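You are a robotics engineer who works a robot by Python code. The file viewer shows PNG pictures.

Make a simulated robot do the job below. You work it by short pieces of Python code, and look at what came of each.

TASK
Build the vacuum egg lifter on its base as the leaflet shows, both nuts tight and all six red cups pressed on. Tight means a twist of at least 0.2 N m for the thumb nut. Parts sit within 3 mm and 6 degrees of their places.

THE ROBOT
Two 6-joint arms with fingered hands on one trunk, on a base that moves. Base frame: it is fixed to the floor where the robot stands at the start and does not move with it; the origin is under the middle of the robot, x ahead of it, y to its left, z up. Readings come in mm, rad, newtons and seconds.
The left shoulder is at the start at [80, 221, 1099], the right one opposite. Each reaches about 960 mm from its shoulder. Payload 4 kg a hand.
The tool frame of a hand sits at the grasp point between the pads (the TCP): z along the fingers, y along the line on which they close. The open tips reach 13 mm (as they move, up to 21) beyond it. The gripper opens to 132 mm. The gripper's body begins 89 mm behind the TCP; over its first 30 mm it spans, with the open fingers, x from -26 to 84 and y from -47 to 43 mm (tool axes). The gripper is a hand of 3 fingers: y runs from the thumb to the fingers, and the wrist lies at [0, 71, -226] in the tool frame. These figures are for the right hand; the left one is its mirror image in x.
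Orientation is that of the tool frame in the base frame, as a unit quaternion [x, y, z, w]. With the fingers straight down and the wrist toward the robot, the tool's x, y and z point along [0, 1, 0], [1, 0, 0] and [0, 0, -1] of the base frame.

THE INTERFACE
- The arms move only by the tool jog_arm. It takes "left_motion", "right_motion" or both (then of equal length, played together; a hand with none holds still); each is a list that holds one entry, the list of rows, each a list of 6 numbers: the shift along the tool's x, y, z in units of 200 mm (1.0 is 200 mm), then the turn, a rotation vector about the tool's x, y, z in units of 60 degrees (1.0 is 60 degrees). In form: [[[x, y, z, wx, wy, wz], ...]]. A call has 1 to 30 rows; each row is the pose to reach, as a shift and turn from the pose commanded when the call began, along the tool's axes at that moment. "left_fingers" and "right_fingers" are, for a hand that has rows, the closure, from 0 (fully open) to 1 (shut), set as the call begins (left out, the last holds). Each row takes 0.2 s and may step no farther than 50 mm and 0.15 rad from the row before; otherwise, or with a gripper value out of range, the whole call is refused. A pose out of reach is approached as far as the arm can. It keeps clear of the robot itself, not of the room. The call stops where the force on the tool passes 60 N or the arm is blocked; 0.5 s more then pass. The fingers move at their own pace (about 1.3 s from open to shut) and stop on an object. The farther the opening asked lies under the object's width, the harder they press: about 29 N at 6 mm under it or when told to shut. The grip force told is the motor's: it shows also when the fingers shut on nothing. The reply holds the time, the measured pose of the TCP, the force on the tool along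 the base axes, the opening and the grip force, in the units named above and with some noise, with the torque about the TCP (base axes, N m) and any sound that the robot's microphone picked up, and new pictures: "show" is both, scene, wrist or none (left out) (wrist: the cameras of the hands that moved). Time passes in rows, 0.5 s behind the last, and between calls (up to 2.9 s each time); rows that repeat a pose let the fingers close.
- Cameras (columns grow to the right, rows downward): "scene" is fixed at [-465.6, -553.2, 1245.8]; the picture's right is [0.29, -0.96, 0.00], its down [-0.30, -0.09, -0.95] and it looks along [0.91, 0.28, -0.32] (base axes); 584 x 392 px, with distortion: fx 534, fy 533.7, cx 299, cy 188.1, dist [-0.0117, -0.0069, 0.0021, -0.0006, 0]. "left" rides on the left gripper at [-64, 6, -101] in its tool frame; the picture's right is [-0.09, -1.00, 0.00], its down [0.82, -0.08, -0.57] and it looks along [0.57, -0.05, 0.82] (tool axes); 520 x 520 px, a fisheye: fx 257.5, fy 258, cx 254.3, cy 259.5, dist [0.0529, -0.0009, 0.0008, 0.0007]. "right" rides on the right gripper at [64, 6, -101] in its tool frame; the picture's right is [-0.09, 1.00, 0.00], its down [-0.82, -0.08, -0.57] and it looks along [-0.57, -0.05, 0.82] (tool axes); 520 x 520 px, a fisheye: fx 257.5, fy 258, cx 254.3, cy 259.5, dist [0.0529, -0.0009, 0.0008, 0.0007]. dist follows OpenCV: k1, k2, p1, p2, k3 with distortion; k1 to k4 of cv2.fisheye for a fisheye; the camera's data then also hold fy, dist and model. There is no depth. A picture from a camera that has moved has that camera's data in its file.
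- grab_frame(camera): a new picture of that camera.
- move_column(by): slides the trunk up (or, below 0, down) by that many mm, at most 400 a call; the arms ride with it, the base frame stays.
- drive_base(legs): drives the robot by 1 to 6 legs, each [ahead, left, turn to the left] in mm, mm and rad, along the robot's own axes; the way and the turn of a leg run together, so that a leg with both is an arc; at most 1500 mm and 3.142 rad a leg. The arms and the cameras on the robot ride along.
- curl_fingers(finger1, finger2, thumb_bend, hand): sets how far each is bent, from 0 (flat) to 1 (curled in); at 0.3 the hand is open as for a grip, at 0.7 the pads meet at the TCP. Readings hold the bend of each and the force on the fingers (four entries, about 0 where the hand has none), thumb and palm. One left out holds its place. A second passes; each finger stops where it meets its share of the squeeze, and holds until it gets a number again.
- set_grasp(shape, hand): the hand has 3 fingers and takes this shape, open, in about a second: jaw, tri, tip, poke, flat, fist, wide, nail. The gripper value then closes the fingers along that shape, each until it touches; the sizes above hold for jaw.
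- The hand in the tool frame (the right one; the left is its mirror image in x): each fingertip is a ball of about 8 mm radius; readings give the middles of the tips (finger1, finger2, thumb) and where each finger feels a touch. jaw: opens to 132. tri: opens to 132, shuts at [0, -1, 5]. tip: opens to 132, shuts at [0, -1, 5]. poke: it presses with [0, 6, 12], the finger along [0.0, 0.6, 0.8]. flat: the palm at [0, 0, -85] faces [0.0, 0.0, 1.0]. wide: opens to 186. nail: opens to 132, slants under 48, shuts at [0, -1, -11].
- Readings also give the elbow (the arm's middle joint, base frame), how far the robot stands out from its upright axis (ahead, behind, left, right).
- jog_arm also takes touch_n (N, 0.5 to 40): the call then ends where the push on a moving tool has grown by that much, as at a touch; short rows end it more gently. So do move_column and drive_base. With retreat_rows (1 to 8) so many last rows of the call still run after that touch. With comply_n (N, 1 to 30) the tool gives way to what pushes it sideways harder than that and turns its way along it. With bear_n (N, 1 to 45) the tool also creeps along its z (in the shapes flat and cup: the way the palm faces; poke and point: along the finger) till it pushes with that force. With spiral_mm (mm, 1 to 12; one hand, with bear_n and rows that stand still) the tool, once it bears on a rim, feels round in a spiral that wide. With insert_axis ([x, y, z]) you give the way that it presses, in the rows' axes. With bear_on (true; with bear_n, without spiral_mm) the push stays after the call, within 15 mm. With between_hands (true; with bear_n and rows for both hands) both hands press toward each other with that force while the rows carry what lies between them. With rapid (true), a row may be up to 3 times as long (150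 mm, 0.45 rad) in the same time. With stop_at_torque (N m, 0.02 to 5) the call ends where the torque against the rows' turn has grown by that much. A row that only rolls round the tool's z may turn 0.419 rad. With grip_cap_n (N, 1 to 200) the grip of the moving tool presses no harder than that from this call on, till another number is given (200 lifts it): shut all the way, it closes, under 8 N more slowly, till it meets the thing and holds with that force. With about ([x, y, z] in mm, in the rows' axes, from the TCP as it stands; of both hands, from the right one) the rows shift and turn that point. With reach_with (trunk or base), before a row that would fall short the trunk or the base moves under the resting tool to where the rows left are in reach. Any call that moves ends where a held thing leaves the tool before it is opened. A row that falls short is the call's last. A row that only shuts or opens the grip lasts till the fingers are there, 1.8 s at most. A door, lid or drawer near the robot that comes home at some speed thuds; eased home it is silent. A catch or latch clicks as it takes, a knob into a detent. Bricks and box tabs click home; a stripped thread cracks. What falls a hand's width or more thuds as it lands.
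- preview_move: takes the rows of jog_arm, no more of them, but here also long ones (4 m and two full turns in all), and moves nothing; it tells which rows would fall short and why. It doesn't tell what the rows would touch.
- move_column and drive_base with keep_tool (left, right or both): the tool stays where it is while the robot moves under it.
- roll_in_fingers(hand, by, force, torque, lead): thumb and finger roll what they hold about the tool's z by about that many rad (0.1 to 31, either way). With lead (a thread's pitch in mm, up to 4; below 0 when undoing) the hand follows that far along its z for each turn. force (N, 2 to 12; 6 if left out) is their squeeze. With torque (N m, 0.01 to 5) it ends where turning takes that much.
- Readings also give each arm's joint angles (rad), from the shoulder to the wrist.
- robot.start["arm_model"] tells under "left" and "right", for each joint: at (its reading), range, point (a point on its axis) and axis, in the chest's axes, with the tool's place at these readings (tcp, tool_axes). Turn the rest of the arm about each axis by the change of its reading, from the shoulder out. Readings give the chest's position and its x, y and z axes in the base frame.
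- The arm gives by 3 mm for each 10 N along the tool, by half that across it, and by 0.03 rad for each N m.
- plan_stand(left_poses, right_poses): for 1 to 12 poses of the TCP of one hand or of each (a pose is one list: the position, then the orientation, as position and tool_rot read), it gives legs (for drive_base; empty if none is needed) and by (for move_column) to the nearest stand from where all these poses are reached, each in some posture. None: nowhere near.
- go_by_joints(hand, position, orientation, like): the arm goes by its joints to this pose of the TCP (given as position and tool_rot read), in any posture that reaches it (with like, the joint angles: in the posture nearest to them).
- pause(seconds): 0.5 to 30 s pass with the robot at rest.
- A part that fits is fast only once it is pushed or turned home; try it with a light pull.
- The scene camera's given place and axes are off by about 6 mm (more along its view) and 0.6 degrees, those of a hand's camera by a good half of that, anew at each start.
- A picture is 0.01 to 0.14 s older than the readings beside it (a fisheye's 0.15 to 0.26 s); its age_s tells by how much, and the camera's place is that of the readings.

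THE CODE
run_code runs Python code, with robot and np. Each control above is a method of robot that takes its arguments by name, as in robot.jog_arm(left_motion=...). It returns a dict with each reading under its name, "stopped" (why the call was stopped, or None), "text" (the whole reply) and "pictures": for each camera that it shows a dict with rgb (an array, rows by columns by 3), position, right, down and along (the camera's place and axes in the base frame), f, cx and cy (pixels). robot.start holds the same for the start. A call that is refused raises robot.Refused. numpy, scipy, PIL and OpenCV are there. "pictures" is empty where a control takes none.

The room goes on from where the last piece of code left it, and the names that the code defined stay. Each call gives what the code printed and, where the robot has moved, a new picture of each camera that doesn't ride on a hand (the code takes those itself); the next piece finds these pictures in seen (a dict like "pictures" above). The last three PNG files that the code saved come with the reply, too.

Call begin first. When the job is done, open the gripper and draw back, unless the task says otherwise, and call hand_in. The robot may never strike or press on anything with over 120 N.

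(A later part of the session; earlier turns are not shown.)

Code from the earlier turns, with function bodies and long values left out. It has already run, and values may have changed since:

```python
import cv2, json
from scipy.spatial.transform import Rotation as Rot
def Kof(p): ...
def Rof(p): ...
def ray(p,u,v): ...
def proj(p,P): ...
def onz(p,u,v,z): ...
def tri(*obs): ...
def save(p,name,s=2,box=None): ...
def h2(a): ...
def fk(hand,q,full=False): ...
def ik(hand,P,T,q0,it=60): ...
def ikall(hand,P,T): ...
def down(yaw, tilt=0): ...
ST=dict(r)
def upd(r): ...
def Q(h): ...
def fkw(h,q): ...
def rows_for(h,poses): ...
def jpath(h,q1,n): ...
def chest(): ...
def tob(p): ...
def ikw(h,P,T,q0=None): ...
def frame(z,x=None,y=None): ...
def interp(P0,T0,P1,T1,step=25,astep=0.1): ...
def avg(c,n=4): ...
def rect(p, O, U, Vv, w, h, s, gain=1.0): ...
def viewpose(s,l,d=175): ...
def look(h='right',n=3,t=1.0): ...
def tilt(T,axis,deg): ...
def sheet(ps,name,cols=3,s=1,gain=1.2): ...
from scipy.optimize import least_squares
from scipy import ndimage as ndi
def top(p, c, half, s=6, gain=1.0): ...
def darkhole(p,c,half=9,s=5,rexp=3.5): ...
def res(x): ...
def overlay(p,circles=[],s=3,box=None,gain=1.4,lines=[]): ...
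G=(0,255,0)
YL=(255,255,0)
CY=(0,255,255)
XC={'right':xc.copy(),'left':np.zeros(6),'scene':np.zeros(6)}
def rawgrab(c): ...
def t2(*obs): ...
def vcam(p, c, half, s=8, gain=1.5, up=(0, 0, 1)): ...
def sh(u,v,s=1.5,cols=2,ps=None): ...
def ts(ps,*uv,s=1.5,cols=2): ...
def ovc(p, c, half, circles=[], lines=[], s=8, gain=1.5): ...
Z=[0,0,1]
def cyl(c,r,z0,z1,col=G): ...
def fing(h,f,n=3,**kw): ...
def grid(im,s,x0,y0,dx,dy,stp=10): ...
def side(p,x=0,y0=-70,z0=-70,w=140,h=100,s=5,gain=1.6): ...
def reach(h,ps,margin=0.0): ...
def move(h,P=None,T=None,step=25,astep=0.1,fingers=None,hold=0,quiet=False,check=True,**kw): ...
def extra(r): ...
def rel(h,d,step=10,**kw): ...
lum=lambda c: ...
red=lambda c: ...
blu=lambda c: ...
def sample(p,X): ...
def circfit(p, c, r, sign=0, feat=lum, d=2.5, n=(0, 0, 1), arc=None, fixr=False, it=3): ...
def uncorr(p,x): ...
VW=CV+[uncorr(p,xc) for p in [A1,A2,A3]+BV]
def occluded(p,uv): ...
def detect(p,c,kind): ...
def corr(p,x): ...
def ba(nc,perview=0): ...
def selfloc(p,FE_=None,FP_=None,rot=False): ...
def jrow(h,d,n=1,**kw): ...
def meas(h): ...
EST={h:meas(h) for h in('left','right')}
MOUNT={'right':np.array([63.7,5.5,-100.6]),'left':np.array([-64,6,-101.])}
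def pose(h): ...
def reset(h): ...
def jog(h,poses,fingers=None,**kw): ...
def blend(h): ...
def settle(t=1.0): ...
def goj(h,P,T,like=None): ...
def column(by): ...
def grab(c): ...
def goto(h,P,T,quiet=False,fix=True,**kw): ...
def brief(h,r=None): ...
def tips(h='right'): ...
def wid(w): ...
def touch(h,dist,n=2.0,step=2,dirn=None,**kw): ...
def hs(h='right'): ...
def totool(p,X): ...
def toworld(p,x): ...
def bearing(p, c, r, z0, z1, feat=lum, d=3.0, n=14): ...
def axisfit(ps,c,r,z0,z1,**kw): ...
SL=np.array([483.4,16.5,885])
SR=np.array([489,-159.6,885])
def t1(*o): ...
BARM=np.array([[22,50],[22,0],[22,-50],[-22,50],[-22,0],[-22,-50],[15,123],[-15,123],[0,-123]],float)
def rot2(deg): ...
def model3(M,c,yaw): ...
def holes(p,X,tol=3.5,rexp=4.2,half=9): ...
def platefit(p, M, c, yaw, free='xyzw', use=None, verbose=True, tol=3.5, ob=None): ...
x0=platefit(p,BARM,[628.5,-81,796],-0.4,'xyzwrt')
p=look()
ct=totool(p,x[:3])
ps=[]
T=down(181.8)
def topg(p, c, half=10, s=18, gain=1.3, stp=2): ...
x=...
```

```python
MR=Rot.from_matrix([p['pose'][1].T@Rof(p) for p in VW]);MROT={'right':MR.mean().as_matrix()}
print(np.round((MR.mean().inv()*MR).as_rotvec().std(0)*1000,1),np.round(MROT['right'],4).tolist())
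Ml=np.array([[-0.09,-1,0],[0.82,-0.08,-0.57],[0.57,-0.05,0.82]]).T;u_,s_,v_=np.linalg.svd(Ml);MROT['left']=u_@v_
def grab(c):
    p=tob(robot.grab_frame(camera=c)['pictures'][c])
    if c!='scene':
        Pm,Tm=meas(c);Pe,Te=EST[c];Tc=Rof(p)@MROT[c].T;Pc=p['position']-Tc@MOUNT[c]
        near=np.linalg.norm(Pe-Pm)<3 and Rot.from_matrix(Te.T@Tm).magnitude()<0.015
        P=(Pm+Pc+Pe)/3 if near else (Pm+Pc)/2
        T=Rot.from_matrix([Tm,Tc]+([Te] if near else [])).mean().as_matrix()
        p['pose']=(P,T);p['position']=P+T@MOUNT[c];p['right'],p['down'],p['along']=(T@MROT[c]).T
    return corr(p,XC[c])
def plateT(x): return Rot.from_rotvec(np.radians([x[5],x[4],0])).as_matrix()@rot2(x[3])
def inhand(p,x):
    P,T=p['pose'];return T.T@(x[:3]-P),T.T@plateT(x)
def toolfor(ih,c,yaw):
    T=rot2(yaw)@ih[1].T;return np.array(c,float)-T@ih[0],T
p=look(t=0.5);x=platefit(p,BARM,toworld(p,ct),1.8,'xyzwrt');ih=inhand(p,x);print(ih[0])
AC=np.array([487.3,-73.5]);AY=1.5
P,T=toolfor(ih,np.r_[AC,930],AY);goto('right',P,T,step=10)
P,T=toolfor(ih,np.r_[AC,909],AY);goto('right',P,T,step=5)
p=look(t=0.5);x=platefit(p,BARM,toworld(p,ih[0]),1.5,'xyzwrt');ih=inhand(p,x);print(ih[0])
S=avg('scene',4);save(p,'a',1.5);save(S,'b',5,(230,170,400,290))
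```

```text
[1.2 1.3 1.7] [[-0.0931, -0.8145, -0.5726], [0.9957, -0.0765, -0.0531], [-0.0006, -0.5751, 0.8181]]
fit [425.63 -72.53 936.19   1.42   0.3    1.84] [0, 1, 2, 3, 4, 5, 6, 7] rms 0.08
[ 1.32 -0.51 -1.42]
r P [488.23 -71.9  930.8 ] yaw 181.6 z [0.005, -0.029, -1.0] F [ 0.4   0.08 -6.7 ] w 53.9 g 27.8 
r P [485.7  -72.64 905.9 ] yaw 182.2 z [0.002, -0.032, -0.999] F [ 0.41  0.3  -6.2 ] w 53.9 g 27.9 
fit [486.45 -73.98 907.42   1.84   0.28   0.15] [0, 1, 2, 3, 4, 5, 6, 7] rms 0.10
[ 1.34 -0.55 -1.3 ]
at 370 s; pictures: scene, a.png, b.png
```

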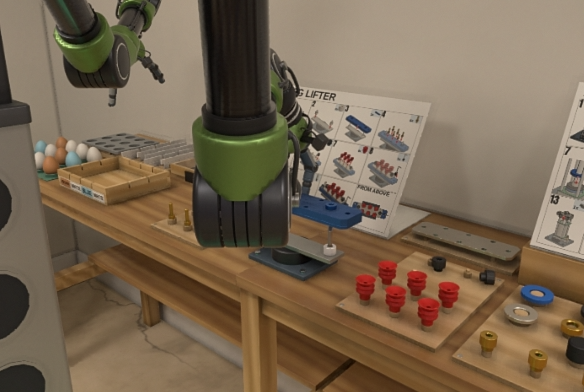

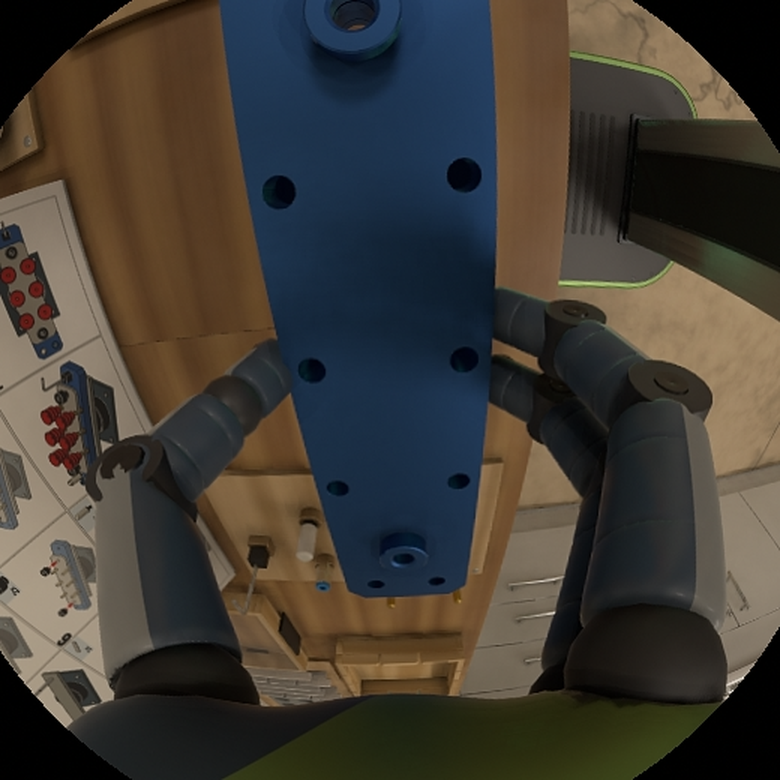

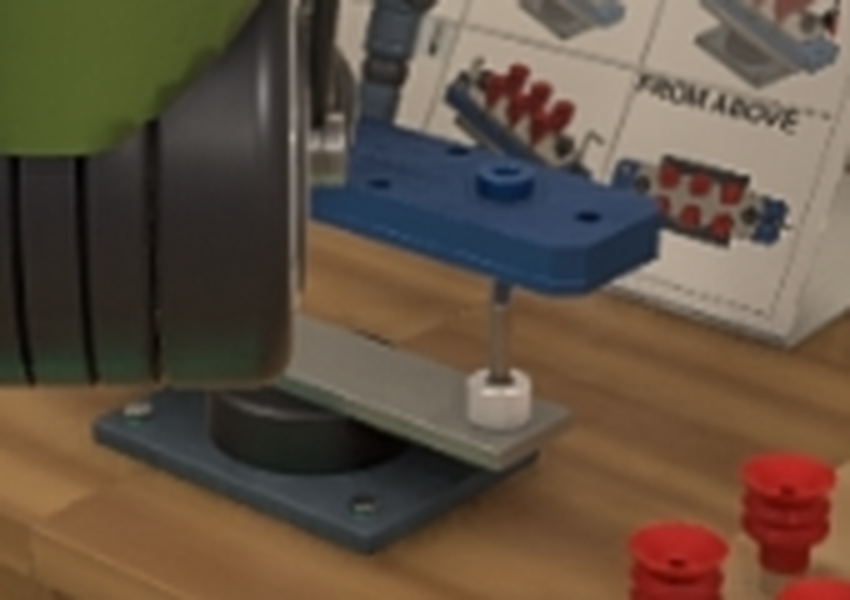

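```python
rel('right',[0.5,0.4,0],quiet=True)
r=touch('right',16,3,1);hs()
p=look(t=0.5);x=platefit(p,BARM,toworld(p,ih[0]),1.5,'xyzwrt');hs()
save(p,'a',3,(150,0,330,120))
```

```text
r P [486.73 -72.71 891.1 ] yaw 182.0 z [0.002, -0.032, -1.0] F [-0.76 -0.02 -5.9 ] w 54.0 g 28.5 []
  w 54.0 g 28.5 ff [13.3, 14.5, 0.1, 0.1, 28.2, 0.1] tips [[11.8, 35.4, 5.0], [-12.2, 35.7, 5.4], [0.0, -34.4, 4.6]] F [-0.76 -0.02 -5.9 ] Tq [-0.02 -0.04 -0.03]
fit [486.97 -73.68 892.21   1.63   0.49  -0.33] [0, 1, 2, 3, 4, 5, 6, 7] rms 0.09
  w 54.0 g 27.9 ff [13.3, 14.5, 0.0, 0.0, 28.2, 0.1] tips [[11.8, 35.4, 5.0], [-12.2, 35.7, 5.4], [0.0, -34.4, 4.6]] F [ 1.    0.46 -6.7 ] Tq [ 0.02 -0.   -0.02]
at 375 s; pictures: scene, a.png
```

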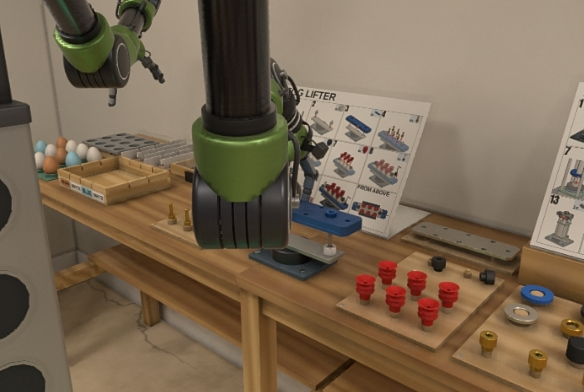

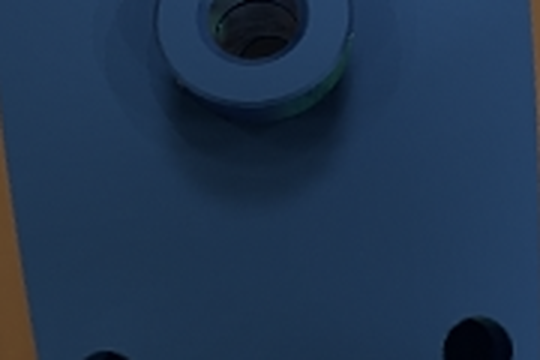

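```python
for k in range(4):
    z=pose('right')[0][2]
    if z<858: break
    r=touch('right',z-857,8,2)
r=touch('right',9,7,1);hs()
p=look(t=0.5);x=platefit(p,BARM,toworld(p,ih[0]),1.5,'xyzwrt');hs()
```

```text
r P [488.1  -73.28 858.  ] yaw 182.0 z [0.002, -0.032, -1.0] F [-0.81 -1.81 -6.7 ] w 54.0 g 28.0 []
r P [488.32 -71.86 853.6 ] yaw 182.0 z [0.002, -0.032, -1.0] F [-0.4   0.15 -2.9 ] w 54.0 g 27.6 ["stopped in row 9 (right hand): the force on the tool changed by as much as was asked; the commanded pose now lies on the row's line, as far along as the tool got"]
  w 54.0 g 27.6 ff [13.9, 15.3, 0.0, 0.0, 28.5, 0.0] tips [[11.8, 35.4, 5.0], [-12.2, 35.7, 5.4], [0.0, -34.4, 4.6]] F [-0.4   0.15 -2.9 ] Tq [ 0.01 -0.04 -0.05]
fit [488.42 -73.22 854.26   1.27   0.42   0.03] [0, 1, 2, 3, 4, 5, 6, 7] rms 0.13
  w 54.0 g 28.3 ff [13.8, 15.3, 0.1, 0.0, 28.3, 0.0] tips [[11.8, 35.4, 5.0], [-12.2, 35.7, 5.4], [0.0, -34.4, 4.6]] F [-1.37  0.57 -3.3 ] Tq [-0.01 -0.05 -0.04]
at 382 s; pictures: scene
```

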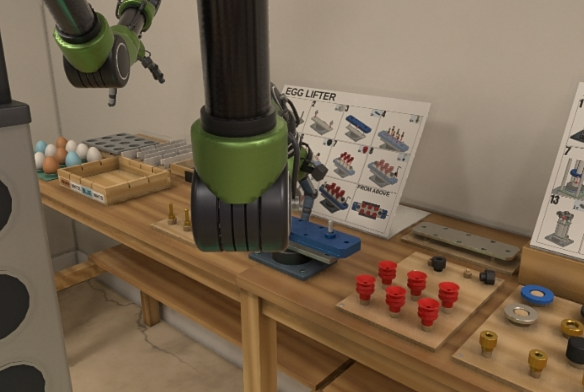

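```python
fing('right',wid(75),3);rel('right',[0,0,70],step=10,quiet=True)
T=down(180)
goto('right',[487,-60,930],T,quiet=True);p=look(t=0.5);xb=platefit(p,BARM,[487.5,-73,854],1.5,'xyzwrt');save(p,'a',1.5)
goto('right',[475,150,925],T,fingers=0);C1=look(t=0.5)
goto('right',[560,150,925],T);C2=look(t=0.5)
save(C1,'b',2);save(C2,'c',2)
```

```text
fit [487.85 -73.58 853.41   1.21  -0.     0.02] [0, 1, 2, 3, 4, 5, 6, 7] rms 0.07
r P [476.97 149.81 925.5 ] yaw 179.8 z [0.001, -0.003, -1.0] F [-0.47 -0.88  0.3 ] w 131.8 g 0.1 
r P [561.96 149.28 924.2 ] yaw 179.8 z [0.001, -0.003, -1.0] F [-0.45 -0.21  0.4 ] w 131.8 g 0.0
at 399 s; pictures: scene, a.png, b.png, c.png
```

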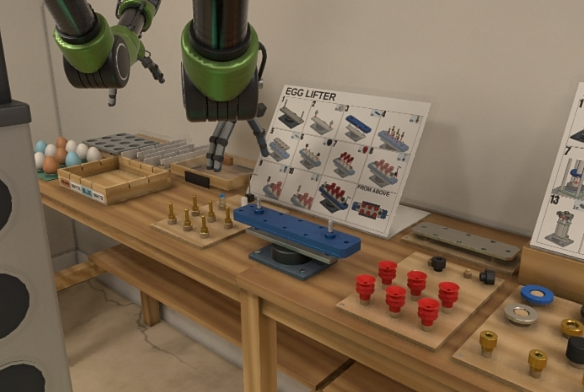

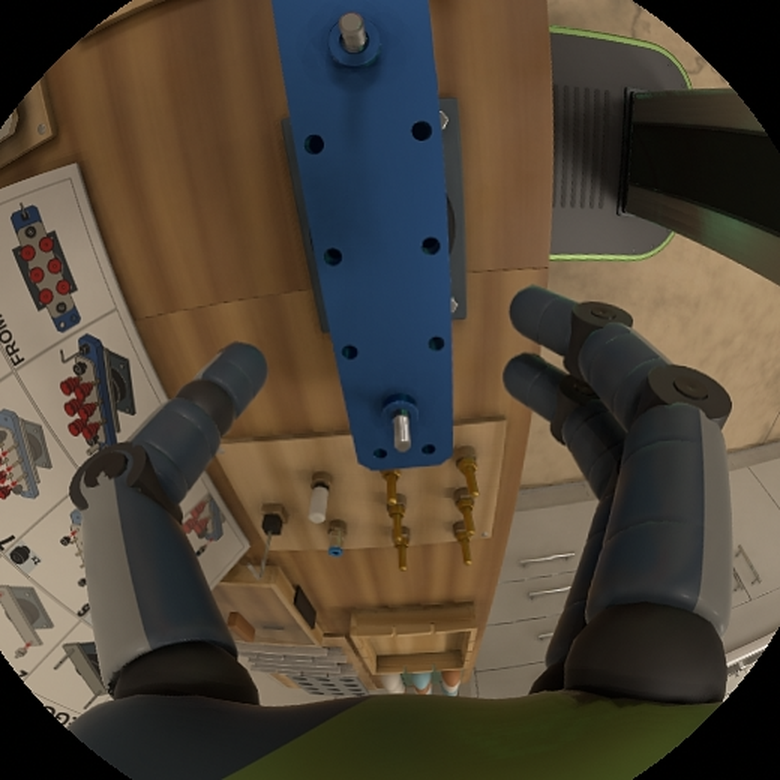

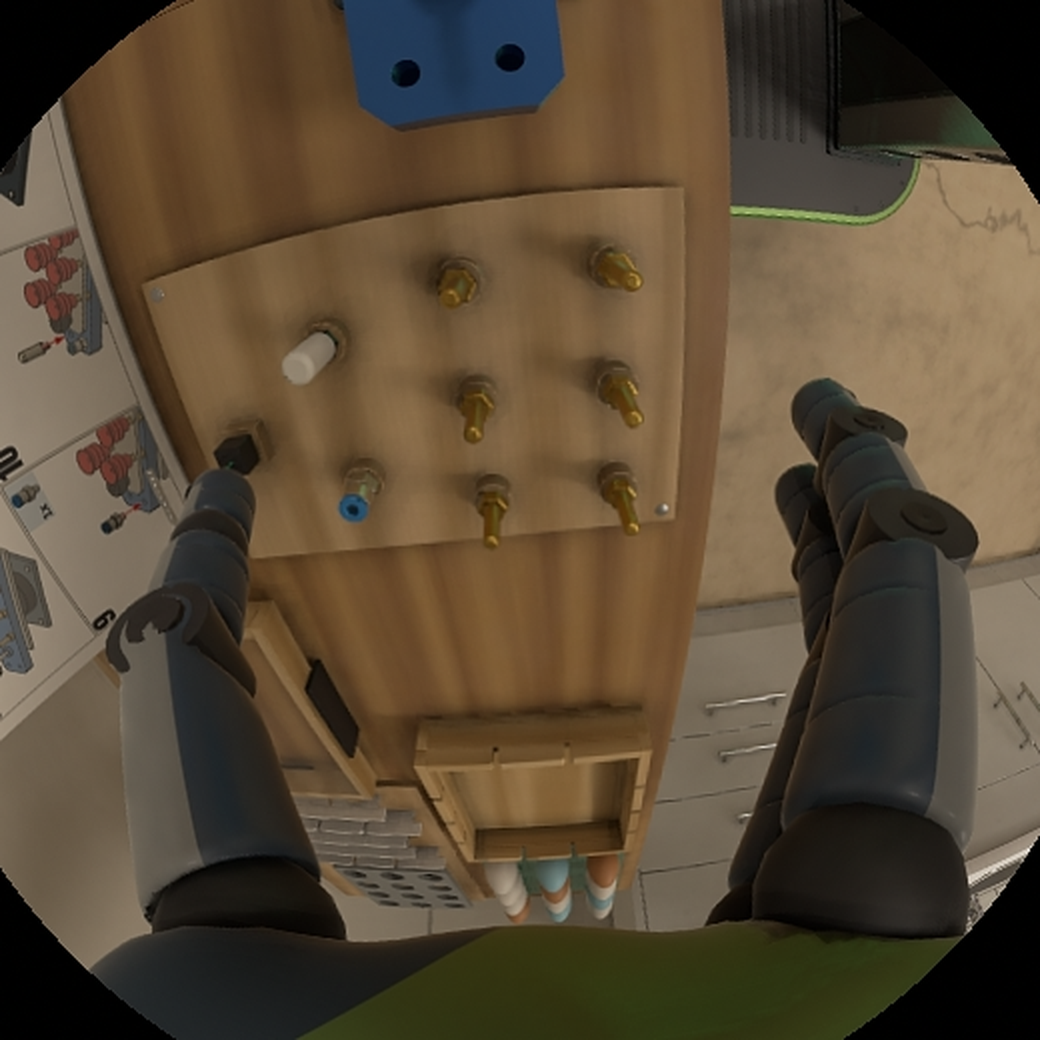

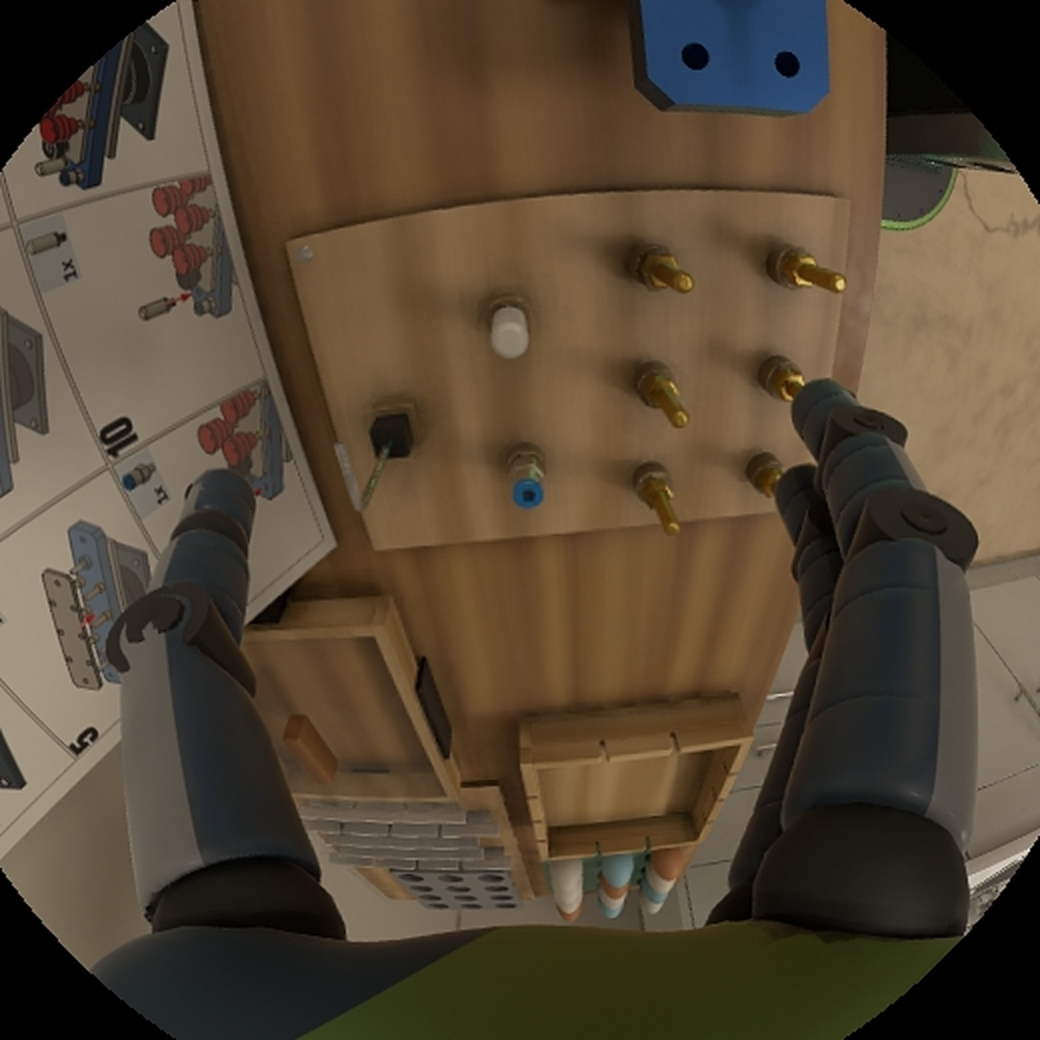

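```python
STP=[]
for n,a,b in [('B1',(450,298),(684,284)),('B2',(473,435),(680,420)),('B3',(491,542),(672,528)),('F1',(633,282),(838,285)),('white',(297,370),(510,343)),('blue',(353,509),(528,495)),('corner',(143,283),(287,241)),('corner2',(684,188),(850,199))]:
    X,e=t2((C1,*a),(C2,*b));print(n,X,e)
goto('right',[432,150,900],T,fingers=wid(100),quiet=True)
goto('right',[432,150,865],T);C3=look(t=0.5)
save(C3,'a',2)
sheet([vcam(C3,[432,l,808],28,9) for l in (122,170,218)],'b',3,1,1)
```

```text
B1 [497.45 124.41 833.24] [0.1, 0.1]
B2 [496.04 179.78 832.6 ] [0.2, 0.2]
B3 [494.88 234.61 832.25] [0.3, 0.3]
F1 [431.31 123.68 831.4 ] [0.1, 0.1]
white [562.07 143.42 832.36] [0.0, 0.0]
blue [560.53 218.44 819.73] [0.1, 0.1]
corner [657.56  95.05 784.54] [0.1, 0.1]
corner2 [396.54  89.49 782.98] [0.3, 0.3]
r P [432.8  150.84 865.9 ] yaw 180.2 z [-0.002, -0.003, -1.0] F [-0.15 -0.62  0.1 ] w 101.0 g 0.0
at 406 s; pictures: scene, a.png, b.png
```

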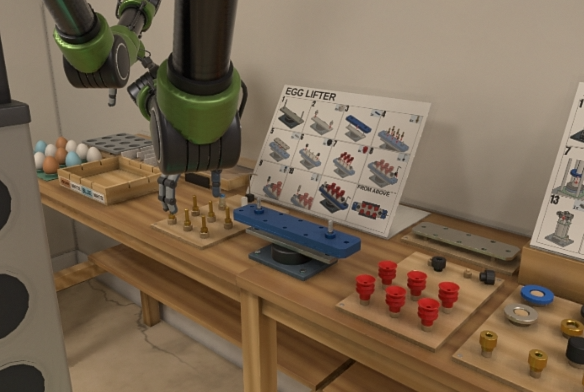

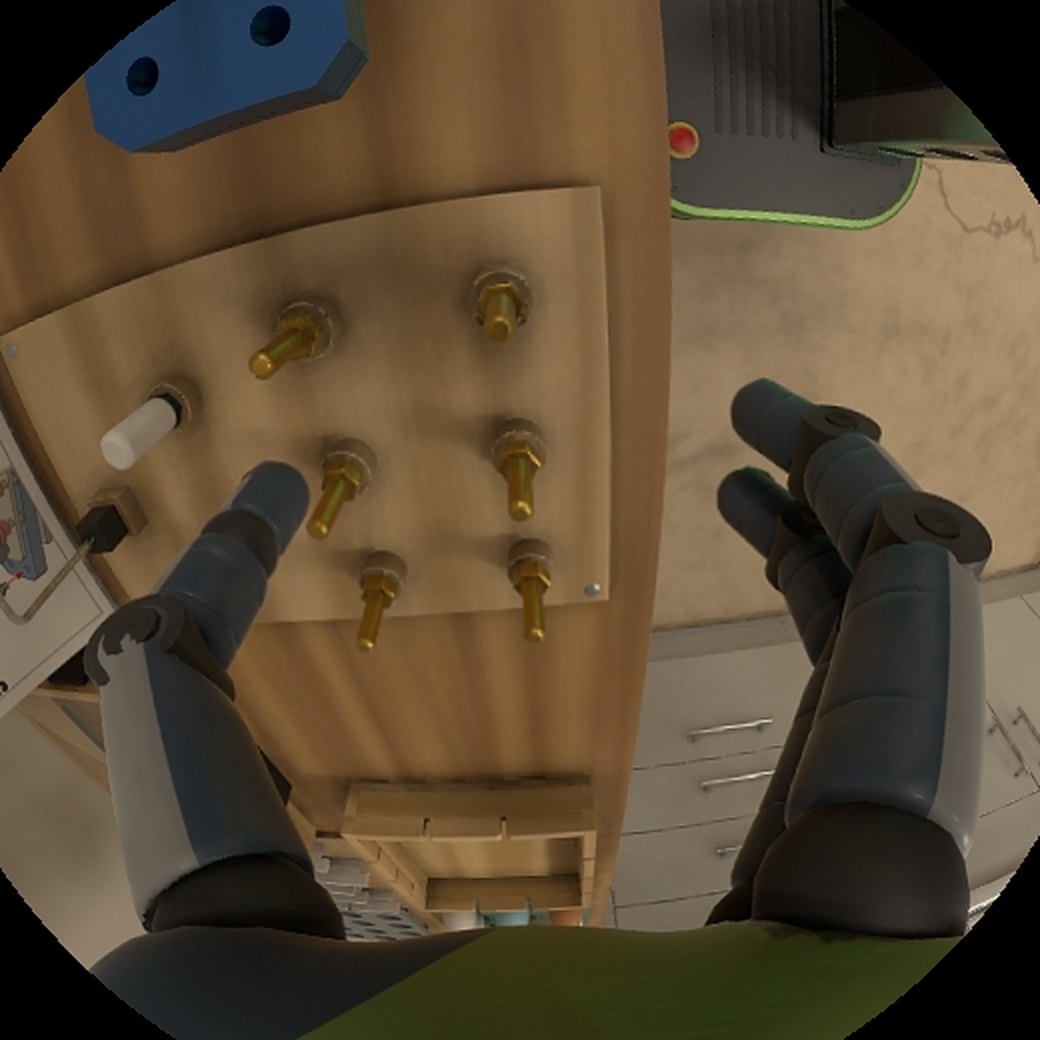

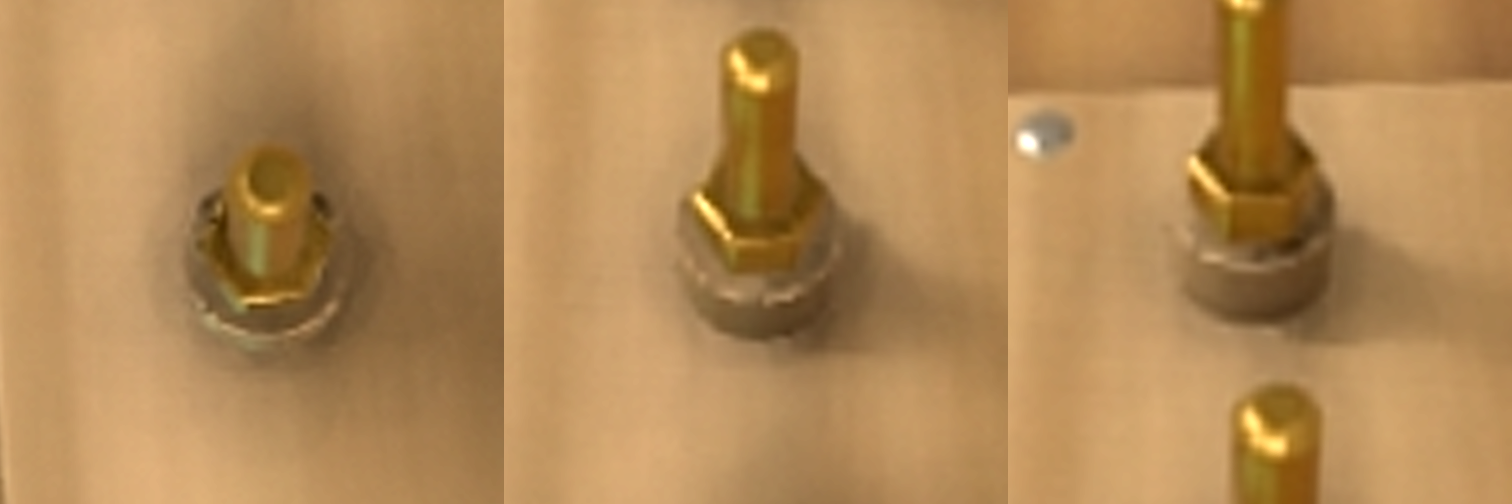

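```python
def curl(f1=None,f2=None,t=None,h='right'):
    a={k:float(v) for k,v in (('finger1',f1),('finger2',f2),('thumb_bend',t)) if v is not None}
    return upd(robot.curl_fingers(hand=h,**a))
fing('right',wid(30),2,grip_cap_n=8)
for b in ((0.6,0.655,0.66),(0.6,0.70,0.70),(0.6,0.74,0.74),(0.6,0.65,0.655)):
    r=curl(*b);print(b,ST['right_bend'],end='');hs()
STM={'B1':[497.4,124.4],'B2':[496,179.6],'B3':[494.8,234.6],'F1':[431.4,123.2],'F2':[430,178.2],'F3':[428.8,233.2]}
gold=lambda c:c[...,0]*0.5+c[...,1]*0.5-1.6*c[...,2]
for k,c in STM.items(): print(k,axisfit([C1,C2,C3],c,3.8,812,828))
sheet([ovc(q,[c[0],c[1],812],30,cyl(c,3.8,803,831)+cyl(c,7.5,796,803,CY)+cyl(c,9,786,796,YL),s=6) for c in (STM['F1'],STM['B2'],STM['F3']) for q in (C1,C2,C3)],'a',3,1,1)
```

```text
(0.6, 0.655, 0.66) [0.6, 0.65, 0.66]  w 26.8 g 0.0 ff [0.0, 0.0, 0.0, 0.0, 0.0, 0.1] tips [[12.2, 23.7, 4.4], [-12.1, 17.5, 6.4], [0.0, -15.7, 4.0]] F [ 0.25 -0.54 -0.1 ] Tq [0.01 0.04 0.02]
(0.6, 0.7, 0.7) [0.6, 0.68, 0.7]  w 20.1 g 0.0 ff [0.0, 0.1, 0.0, 0.1, 0.0, 0.1] tips [[12.2, 23.7, 4.4], [-11.2, 10.4, 5.9], [-0.1, -8.9, 4.1]] F [-0.24 -0.44  0.4 ] Tq [-0.    0.01  0.04]
(0.6, 0.74, 0.74) [0.6, 0.72, 0.73]  w 16.1 g 0.1 ff [0.0, 0.1, 0.1, 0.1, 0.1, 0.0] tips [[12.2, 23.7, 4.4], [-12.3, 4.1, 3.1], [0.3, -4.5, 2.0]] F [ 0.43 -0.68  0.6 ] Tq [ 0.06 -0.02  0.01]
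(0.6, 0.65, 0.655) [0.6, 0.66, 0.65]  w 27.6 g 0.0 ff [0.0, 0.0, 0.1, 0.0, 0.1, 0.1] tips [[12.2, 23.7, 4.4], [-11.7, 14.6, 5.3], [0.2, -16.3, 3.9]] F [0.22 1.43 0.7 ] Tq [-0.03 -0.01  0.  ]
B1 (array([495.85, 124.49]), array([-0.78,  0.47,  0.95]), [(np.float64(2.1), np.float64(3.8)), (np.float64(0.2), np.float64(3.7)), (np.float64(-0.2), np.float64(3.8))])
B2 (array([496.36, 178.68]), array([-0.57,  0.24,  0.46]), [(np.float64(-0.0), np.float64(4.2)), (np.float64(-0.0), np.float64(4.2)), (np.float64(-1.3), np.float64(4.0))])
B3 (array([495.26, 233.01]), array([-0.59,  0.22,  0.42]), [(np.float64(-0.1), np.float64(4.3)), (np.float64(-0.0), np.float64(3.9)), (np.float64(-1.5), np.float64(3.7))])
F1 (array([433.64, 122.03]), array([-0.22,  0.19,  0.09]), [(np.float64(-0.2), np.float64(4.0)), (np.float64(0.4), np.float64(4.0)), (np.float64(-2.4), np.float64(4.0))])
F2 (array([432.19, 176.74]), array([-0.5 ,  0.27,  0.3 ]), [(np.float64(-0.8), np.float64(4.2)), (np.float64(-0.3), np.float64(4.3)), (np.float64(-2.5), np.float64(4.3))])
F3 (array([430.71, 233.69]), array([-1.26,  0.56,  0.79]), [(np.float64(-0.7), np.float64(4.1)), (np.float64(-2.3), np.float64(4.3)), (np.float64(-2.7), np.float64(3.9))])
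at 412 s; pictures: scene, a.png
```

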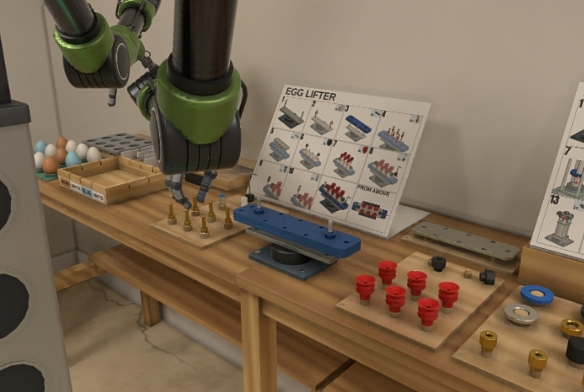

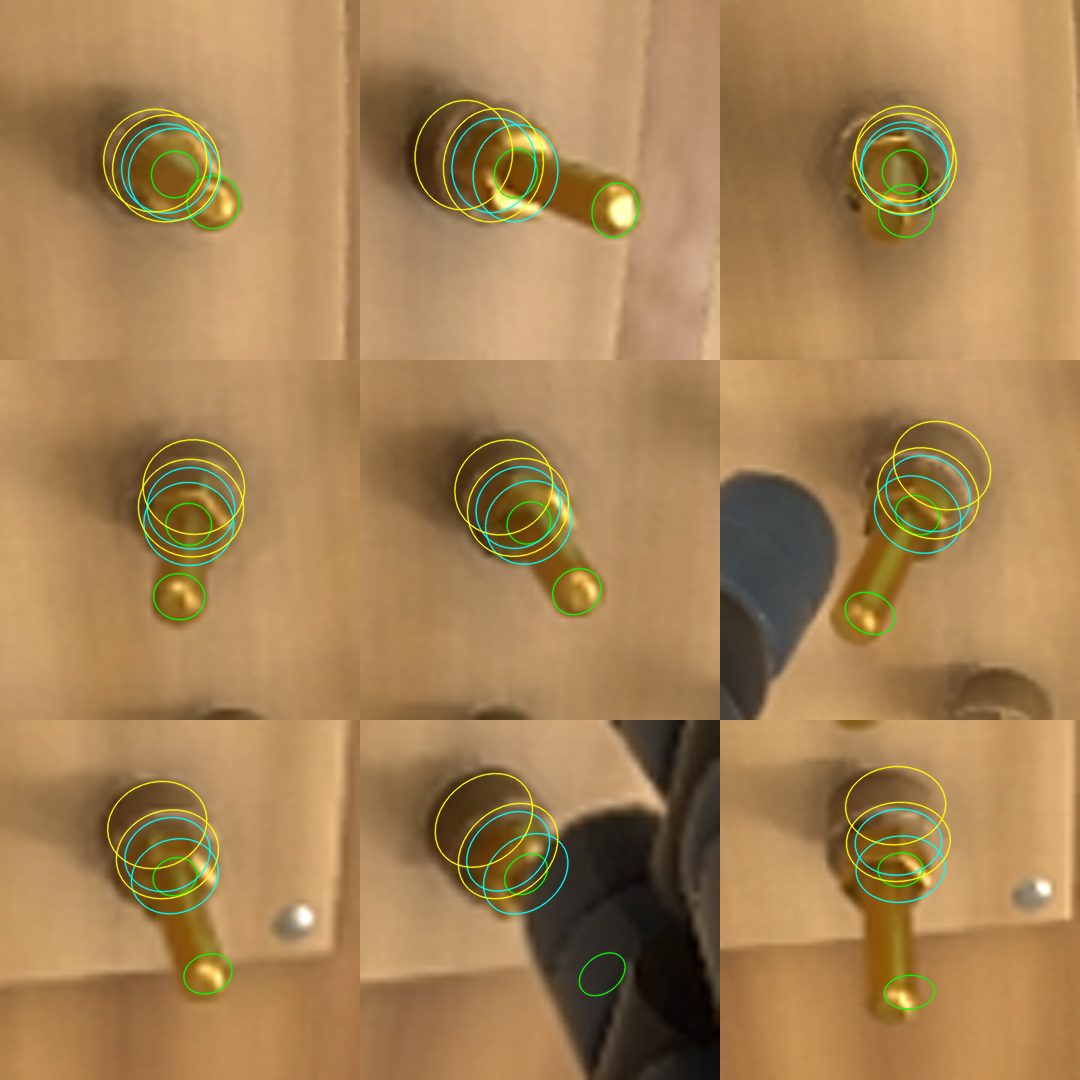

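```python
def rays(p,uv):
    n=cv2.fisheye.undistortPoints(np.asarray(uv,float).reshape(-1,1,2),Kof(p),np.array(p['dist'],float))[:,0]
    d=np.c_[n,np.ones(len(n))]@Rof(p).T;return d/np.linalg.norm(d,axis=1,keepdims=True)
def sdf_rev(o,D,base,ax,prof,ns=80):
    # min over the ray of the distance to a solid of revolution; prof=[(z0,z1,r,round)], base point, axis ax
    t0=(base+ax*np.mean([prof[0][0],prof[-1][1]])-o)@D.T
    L=(prof[-1][1]-prof[0][0])*0.6+max(q[2] for q in prof)+3
    t=t0[:,None]+np.linspace(-L,L,ns)[None,:]
    X=(o-base)[None,None,:]+t[...,None]*D[:,None,:];z=X@ax;rho=np.sqrt(np.maximum((X**2).sum(-1)-z*z,0));best=1e9
    for z0,z1,r,ro in prof:
        a=rho-(r-ro);b=abs(z-(z0+z1)/2)-((z1-z0)/2-ro)
        best=np.minimum(best,np.hypot(np.maximum(a,0),np.maximum(b,0))+np.minimum(np.maximum(a,b),0)-ro)
    return best.min(1)
def goldmask(c):
    c=c.astype(float);q=c[...,2]/(c[...,0]+1);return np.clip((0.40-q)/0.14,0,1)*(c[...,0]>35)
def fingmask(c):
    c=c.astype(float);return (c[...,2]>0.78*c[...,0])&(c.max(-1)<150)
STEM=[(-10,0,3.8,0.8),(0,7,7.0,0.3),(7,37,3.8,1.8)]
def silfit(p,base,prof,mask=goldmask,free='xy',ax=(0,0,1),ignore=fingmask,margin=4,zr=None,show=None):
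    base=np.array(base,float);ax=np.array(ax,float);o=p['position']
    u,v=proj(p,base+ax*np.mean([prof[0][0],prof[-1][1]]))[0];R=70
    U,V=np.meshgrid(np.arange(max(0,int(u)-R),min(520,int(u)+R)),np.arange(max(0,int(v)-R),min(520,int(v)+R)))
    uv=np.c_[U.ravel(),V.ravel()];D=rays(p,uv);d=sdf_rev(o,D,base,ax,prof,40);k=d<margin
    if zr is not None: k&=sdf_rev(o,D,base,ax,[(zr[0],zr[1],max(q[2] for q in prof),0)],40)<margin
    col=p['rgb'][uv[:,1],uv[:,0]]
    if ignore is not None: k&=~ndi.binary_dilation(ignore(p['rgb']),iterations=1)[uv[:,1],uv[:,0]]
    D=D[k];m=mask(col[k]);keys='xyzrt';idx=[keys.index(c) for c in free];x=np.zeros(5)
    def par(y):
        z=x.copy();z[idx]=y;a=ax+[z[3]/30,z[4]/30,0];return base+z[:3],a/np.linalg.norm(a)
    for sg in (1.0,0.3):
        f=lambda y:1/(1+np.exp(np.clip(sdf_rev(o,D,*par(y),prof)/sg,-30,30)))-m
        s=least_squares(f,x[idx]+1e-3,diff_step=None,x_scale=1.0,jac='2-point',loss='soft_l1',f_scale=0.4,max_nfev=25);x[idx]=s.x
    b,a=par(s.x);return b,a,round(float(np.sqrt((s.fun**2).mean())),2)
def drawrev(b,a,prof,col=G): return [(b+a*z,r,a,col) for z0,z1,r,ro in prof for z in (z0+ro,z1-ro)]
T=down(180);PO=np.array([-6,0,0.])
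goto('right',np.r_[STM['B1'],870]-T@PO,T,quiet=True)
goto('right',np.r_[STM['B1'],855]-T@PO,T)
p=look(t=0.5)
b,a,e=silfit(p,np.r_[STM['B1'],796],STEM[1:]);print(b,e)
b2,a2,e=silfit(p,b,STEM[1:],free='xyr');print(b2,a2,e)
m=dict(p);m['rgb']=(np.stack([goldmask(p['rgb']),goldmask(p['rgb']),fingmask(p['rgb'])],-1)*180).astype(np.uint8)
sheet([ovc(q,b+[0,0,18],32,drawrev(b,a,STEM[1:])+[([t[0],t[1],821],7,Z,CY) for t in tips()],s=11) for q in (p,m)],'a',2,1,1)
```

```text
r P [498.56 117.95 854.4 ] yaw 179.8 z [0.002, 0.003, -1.0] F [ 0.92 -0.56 -0.1 ] w 27.7 g 0.0 
[498.24 125.04 796.  ] 0.23
[498.77 124.98 796.  ] [-0.02  0.    1.  ] 0.23
at 416 s; pictures: scene, a.png
```

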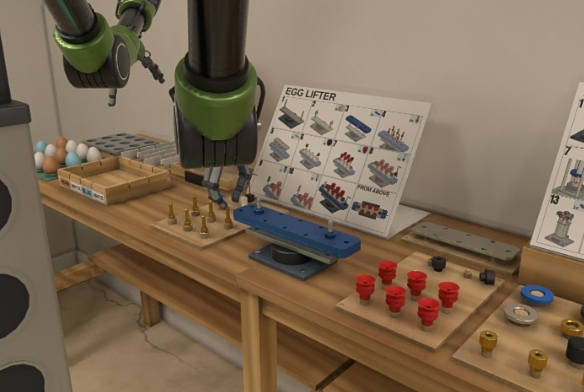

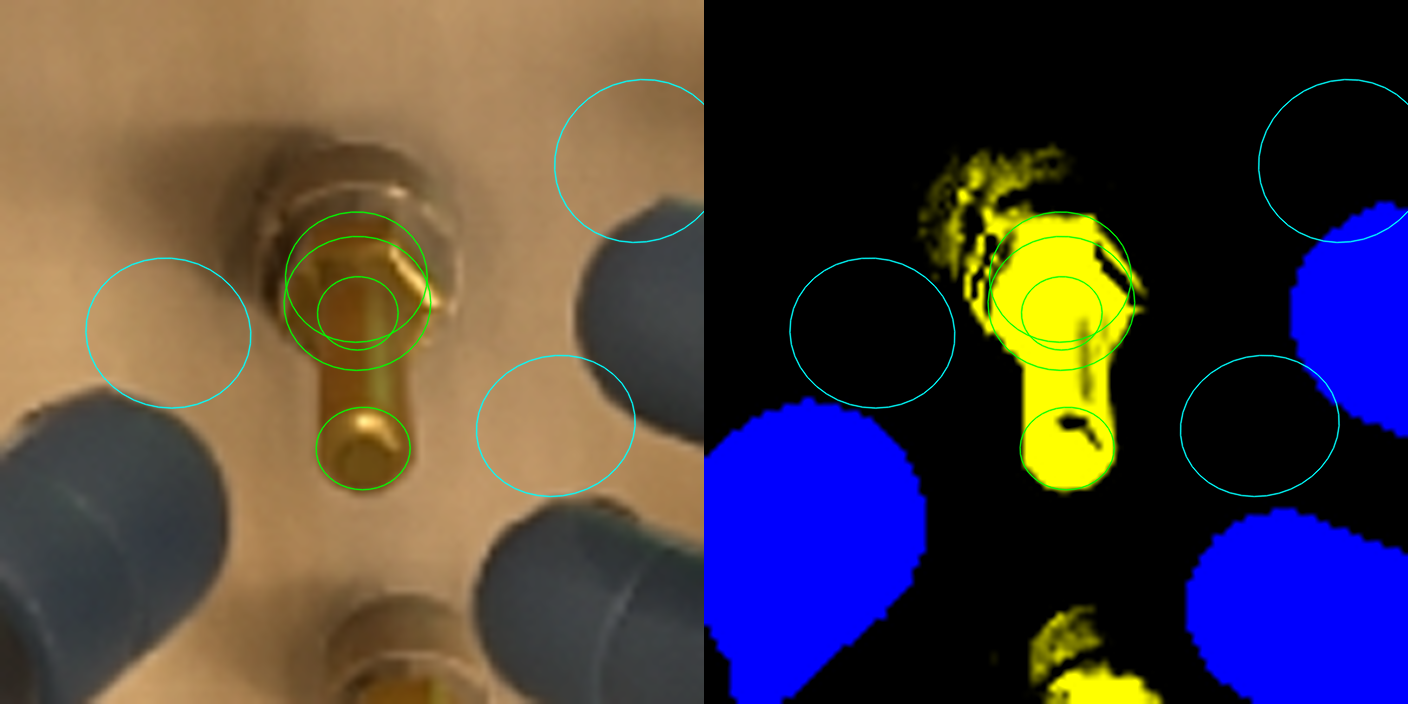

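```python
SB=b.copy();SB[0]-=0.2
r=move('right',np.r_[SB[:2],825.5]-T@[-6,-0.5,0],T,step=4,touch_n=2.5)
p=look();b,a,e=silfit(p,SB,STEM[1:]);print(totool(p,b),e);im1=ovc(p,b+[0,0,18],32,drawrev(b,a,STEM[1:]),s=11)
r=curl(None,0.78,0.78);print(extra(r),ST['right_bend']);hs()
p=look();hs();b,a,e=silfit(p,b,STEM[1:],free='xyr');print(totool(p,b),a,e);im2=ovc(p,b+[0,0,18],32,drawrev(b,a,STEM[1:]),s=11)
sheet([im1,im2],'a',2,1,1)
```

```text
r P [498.26 118.36 825.9 ] yaw 179.8 z [0.001, 0.002, -1.0] F [ 0.67 -0.02 -0.1 ] w 27.7 g 0.1 []
[-6.02 -0.79 29.1 ] 0.27
[] [0.6, 0.69, 0.77]
  w 17.5 g 5.8 ff [0.0, 5.2, 0.0, 0.0, 5.2, 0.0] tips [[12.2, 23.7, 4.4], [-11.7, 10.5, 2.9], [-0.5, -6.5, 1.5]] F [ 0.65 -0.69  0.4 ] Tq [ 0.   -0.03  0.03]
  w 17.6 g 4.5 ff [0.0, 5.0, 0.0, 0.0, 5.0, 0.0] tips [[12.2, 23.7, 4.4], [-11.7, 10.5, 2.9], [-0.5, -6.5, 1.5]] F [ 0.8  -0.07 -0.6 ] Tq [-0.02 -0.03  0.01]
[-6.81 -0.31 29.04] [-0.1  0.   1. ] 0.38
at 422 s; pictures: scene, a.png
```

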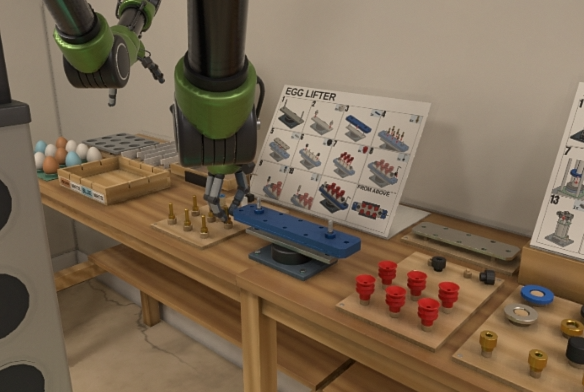

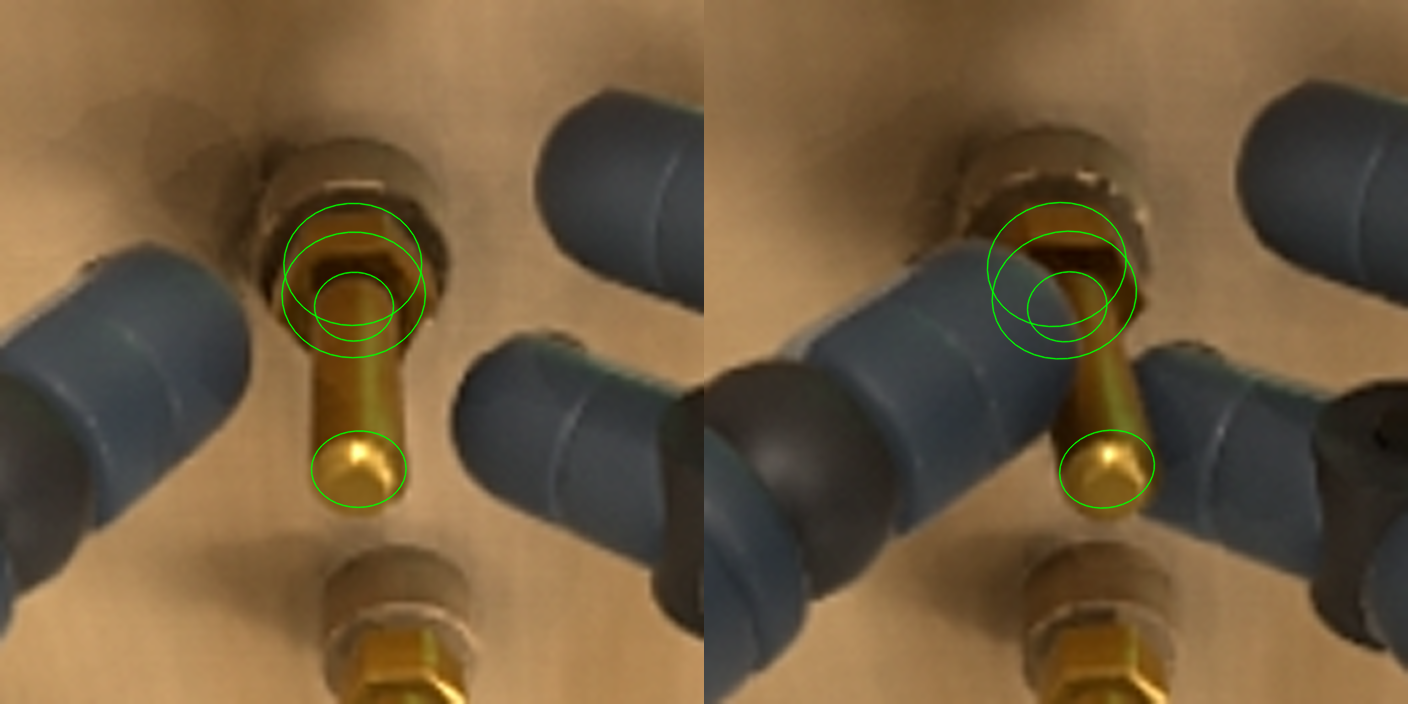

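```python
curl(None,0.65,0.66)
p=look();b,a,e=silfit(p,SB,STEM[1:],free='xyr');g=b+a*25;print(totool(p,g),a,e)
rel('right',T@(np.r_[totool(p,g)[:2],0]-[-6,1.8,0]),quiet=True)
p=look();b,a,e=silfit(p,b,STEM[1:],free='xyr');print(totool(p,b+a*25),a,e);im1=ovc(p,b+[0,0,18],32,drawrev(b,a,STEM[1:]),s=11);hs()
r=curl(None,0.78,0.78);print(extra(r),ST['right_bend']);hs()
p=look();b,a,e=silfit(p,b,STEM[1:],free='xyr');print(totool(p,b+a*25),a,e);im2=ovc(p,b+[0,0,18],32,drawrev(b,a,STEM[1:]),s=11)
sheet([im1,im2],'a',2,1,1)
```

```text
[-6.41  0.05  4.11] [0.01 0.   1.  ] 0.28
[-6.37  1.61  4.29] [-0.  0.  1.] 0.26
  w 26.7 g 0.0 ff [0.1, 0.0, 0.0, 0.0, 0.1, 0.0] tips [[12.2, 23.7, 4.4], [-12.2, 16.2, 5.0], [-0.7, -16.8, 3.9]] F [-0.29  0.86 -0.2 ] Tq [ 0.02 -0.05  0.03]
[] [0.6, 0.69, 0.76]
  w 16.5 g 4.9 ff [0.0, 5.5, 0.0, 0.0, 5.4, 0.0] tips [[12.2, 23.7, 4.4], [-11.7, 11.8, 2.7], [0.0, -4.5, 0.7]] F [0.24 0.66 0.3 ] Tq [ 0.    0.01 -0.01]
[-6.25  3.28  4.31] [-0.09  0.    1.  ] 0.37
at 428 s; pictures: scene, a.png
```

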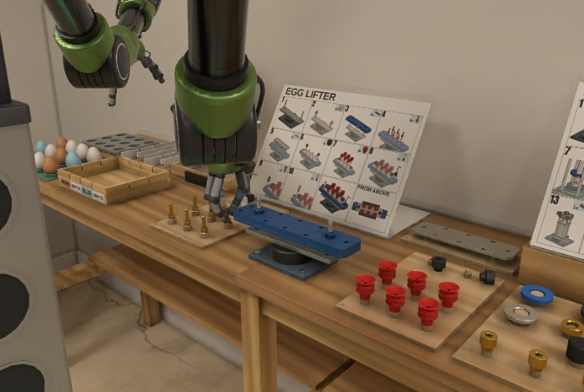

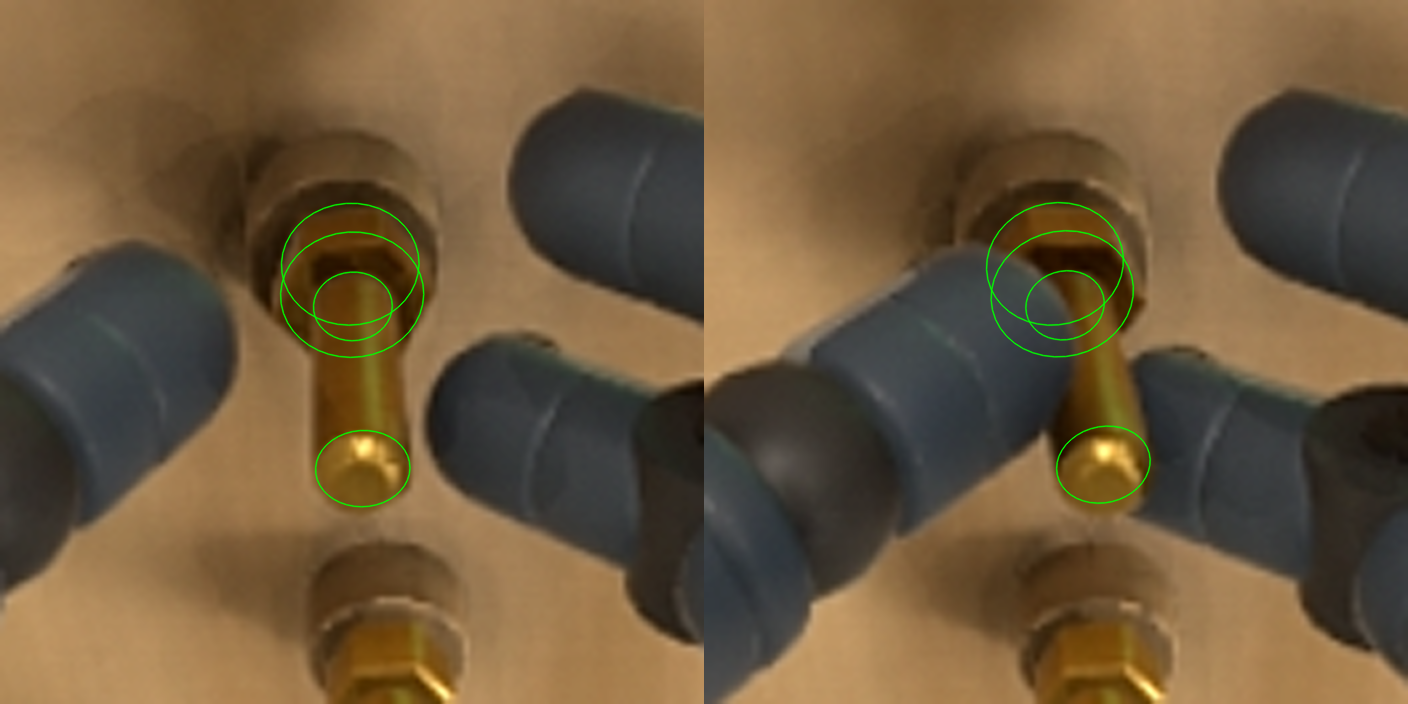

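```python
rel('right',[2.4,0,0],quiet=True)
p=look();b,a,e=silfit(p,b,STEM[1:],free='xyr');print(totool(p,b+a*25),a,e);im1=ovc(p,b+[0,0,18],32,drawrev(b,a,STEM[1:]),s=8);hs()
bt=totool(p,b)
rel('right',[0,0,22],step=3)
p=look();b,a,e=silfit(p,toworld(p,bt),STEM,free='xyr');print(totool(p,b+a*25),a,e);im2=ovc(p,b+[0,0,18],32,drawrev(b,a,STEM),s=8);hs()
settle(5);p=look();im3=ovc(p,b+[0,0,18],32,[],s=8)
sheet([im1,im2,im3],'a',3,1,1)
```

```text
[-6.61  3.25  4.86] [-0.03  0.    1.  ] 0.37
  w 16.5 g 5.0 ff [0.0, 5.5, 0.1, 0.1, 5.1, 0.0] tips [[12.2, 23.7, 4.4], [-11.7, 11.8, 2.7], [0.0, -4.5, 0.7]] F [-0.94  0.12 -0.6 ] Tq [ 0.03  0.   -0.01]
r P [501.87 119.38 846.8 ] yaw 179.8 z [0.002, 0.003, -1.0] F [ 0.67 -0.02  0.2 ] w 16.4 g 5.1 []
[-6.95  3.2   4.93] [-0.08  0.    1.  ] 0.47
  w 16.4 g 5.7 ff [0.0, 5.5, 0.0, 0.2, 5.4, 0.0] tips [[12.2, 23.7, 4.4], [-11.7, 11.8, 2.7], [0.0, -4.5, 0.7]] F [-0.72 -0.11 -0.6 ] Tq [0.01 0.03 0.01]
at 438 s; pictures: scene, a.png
```

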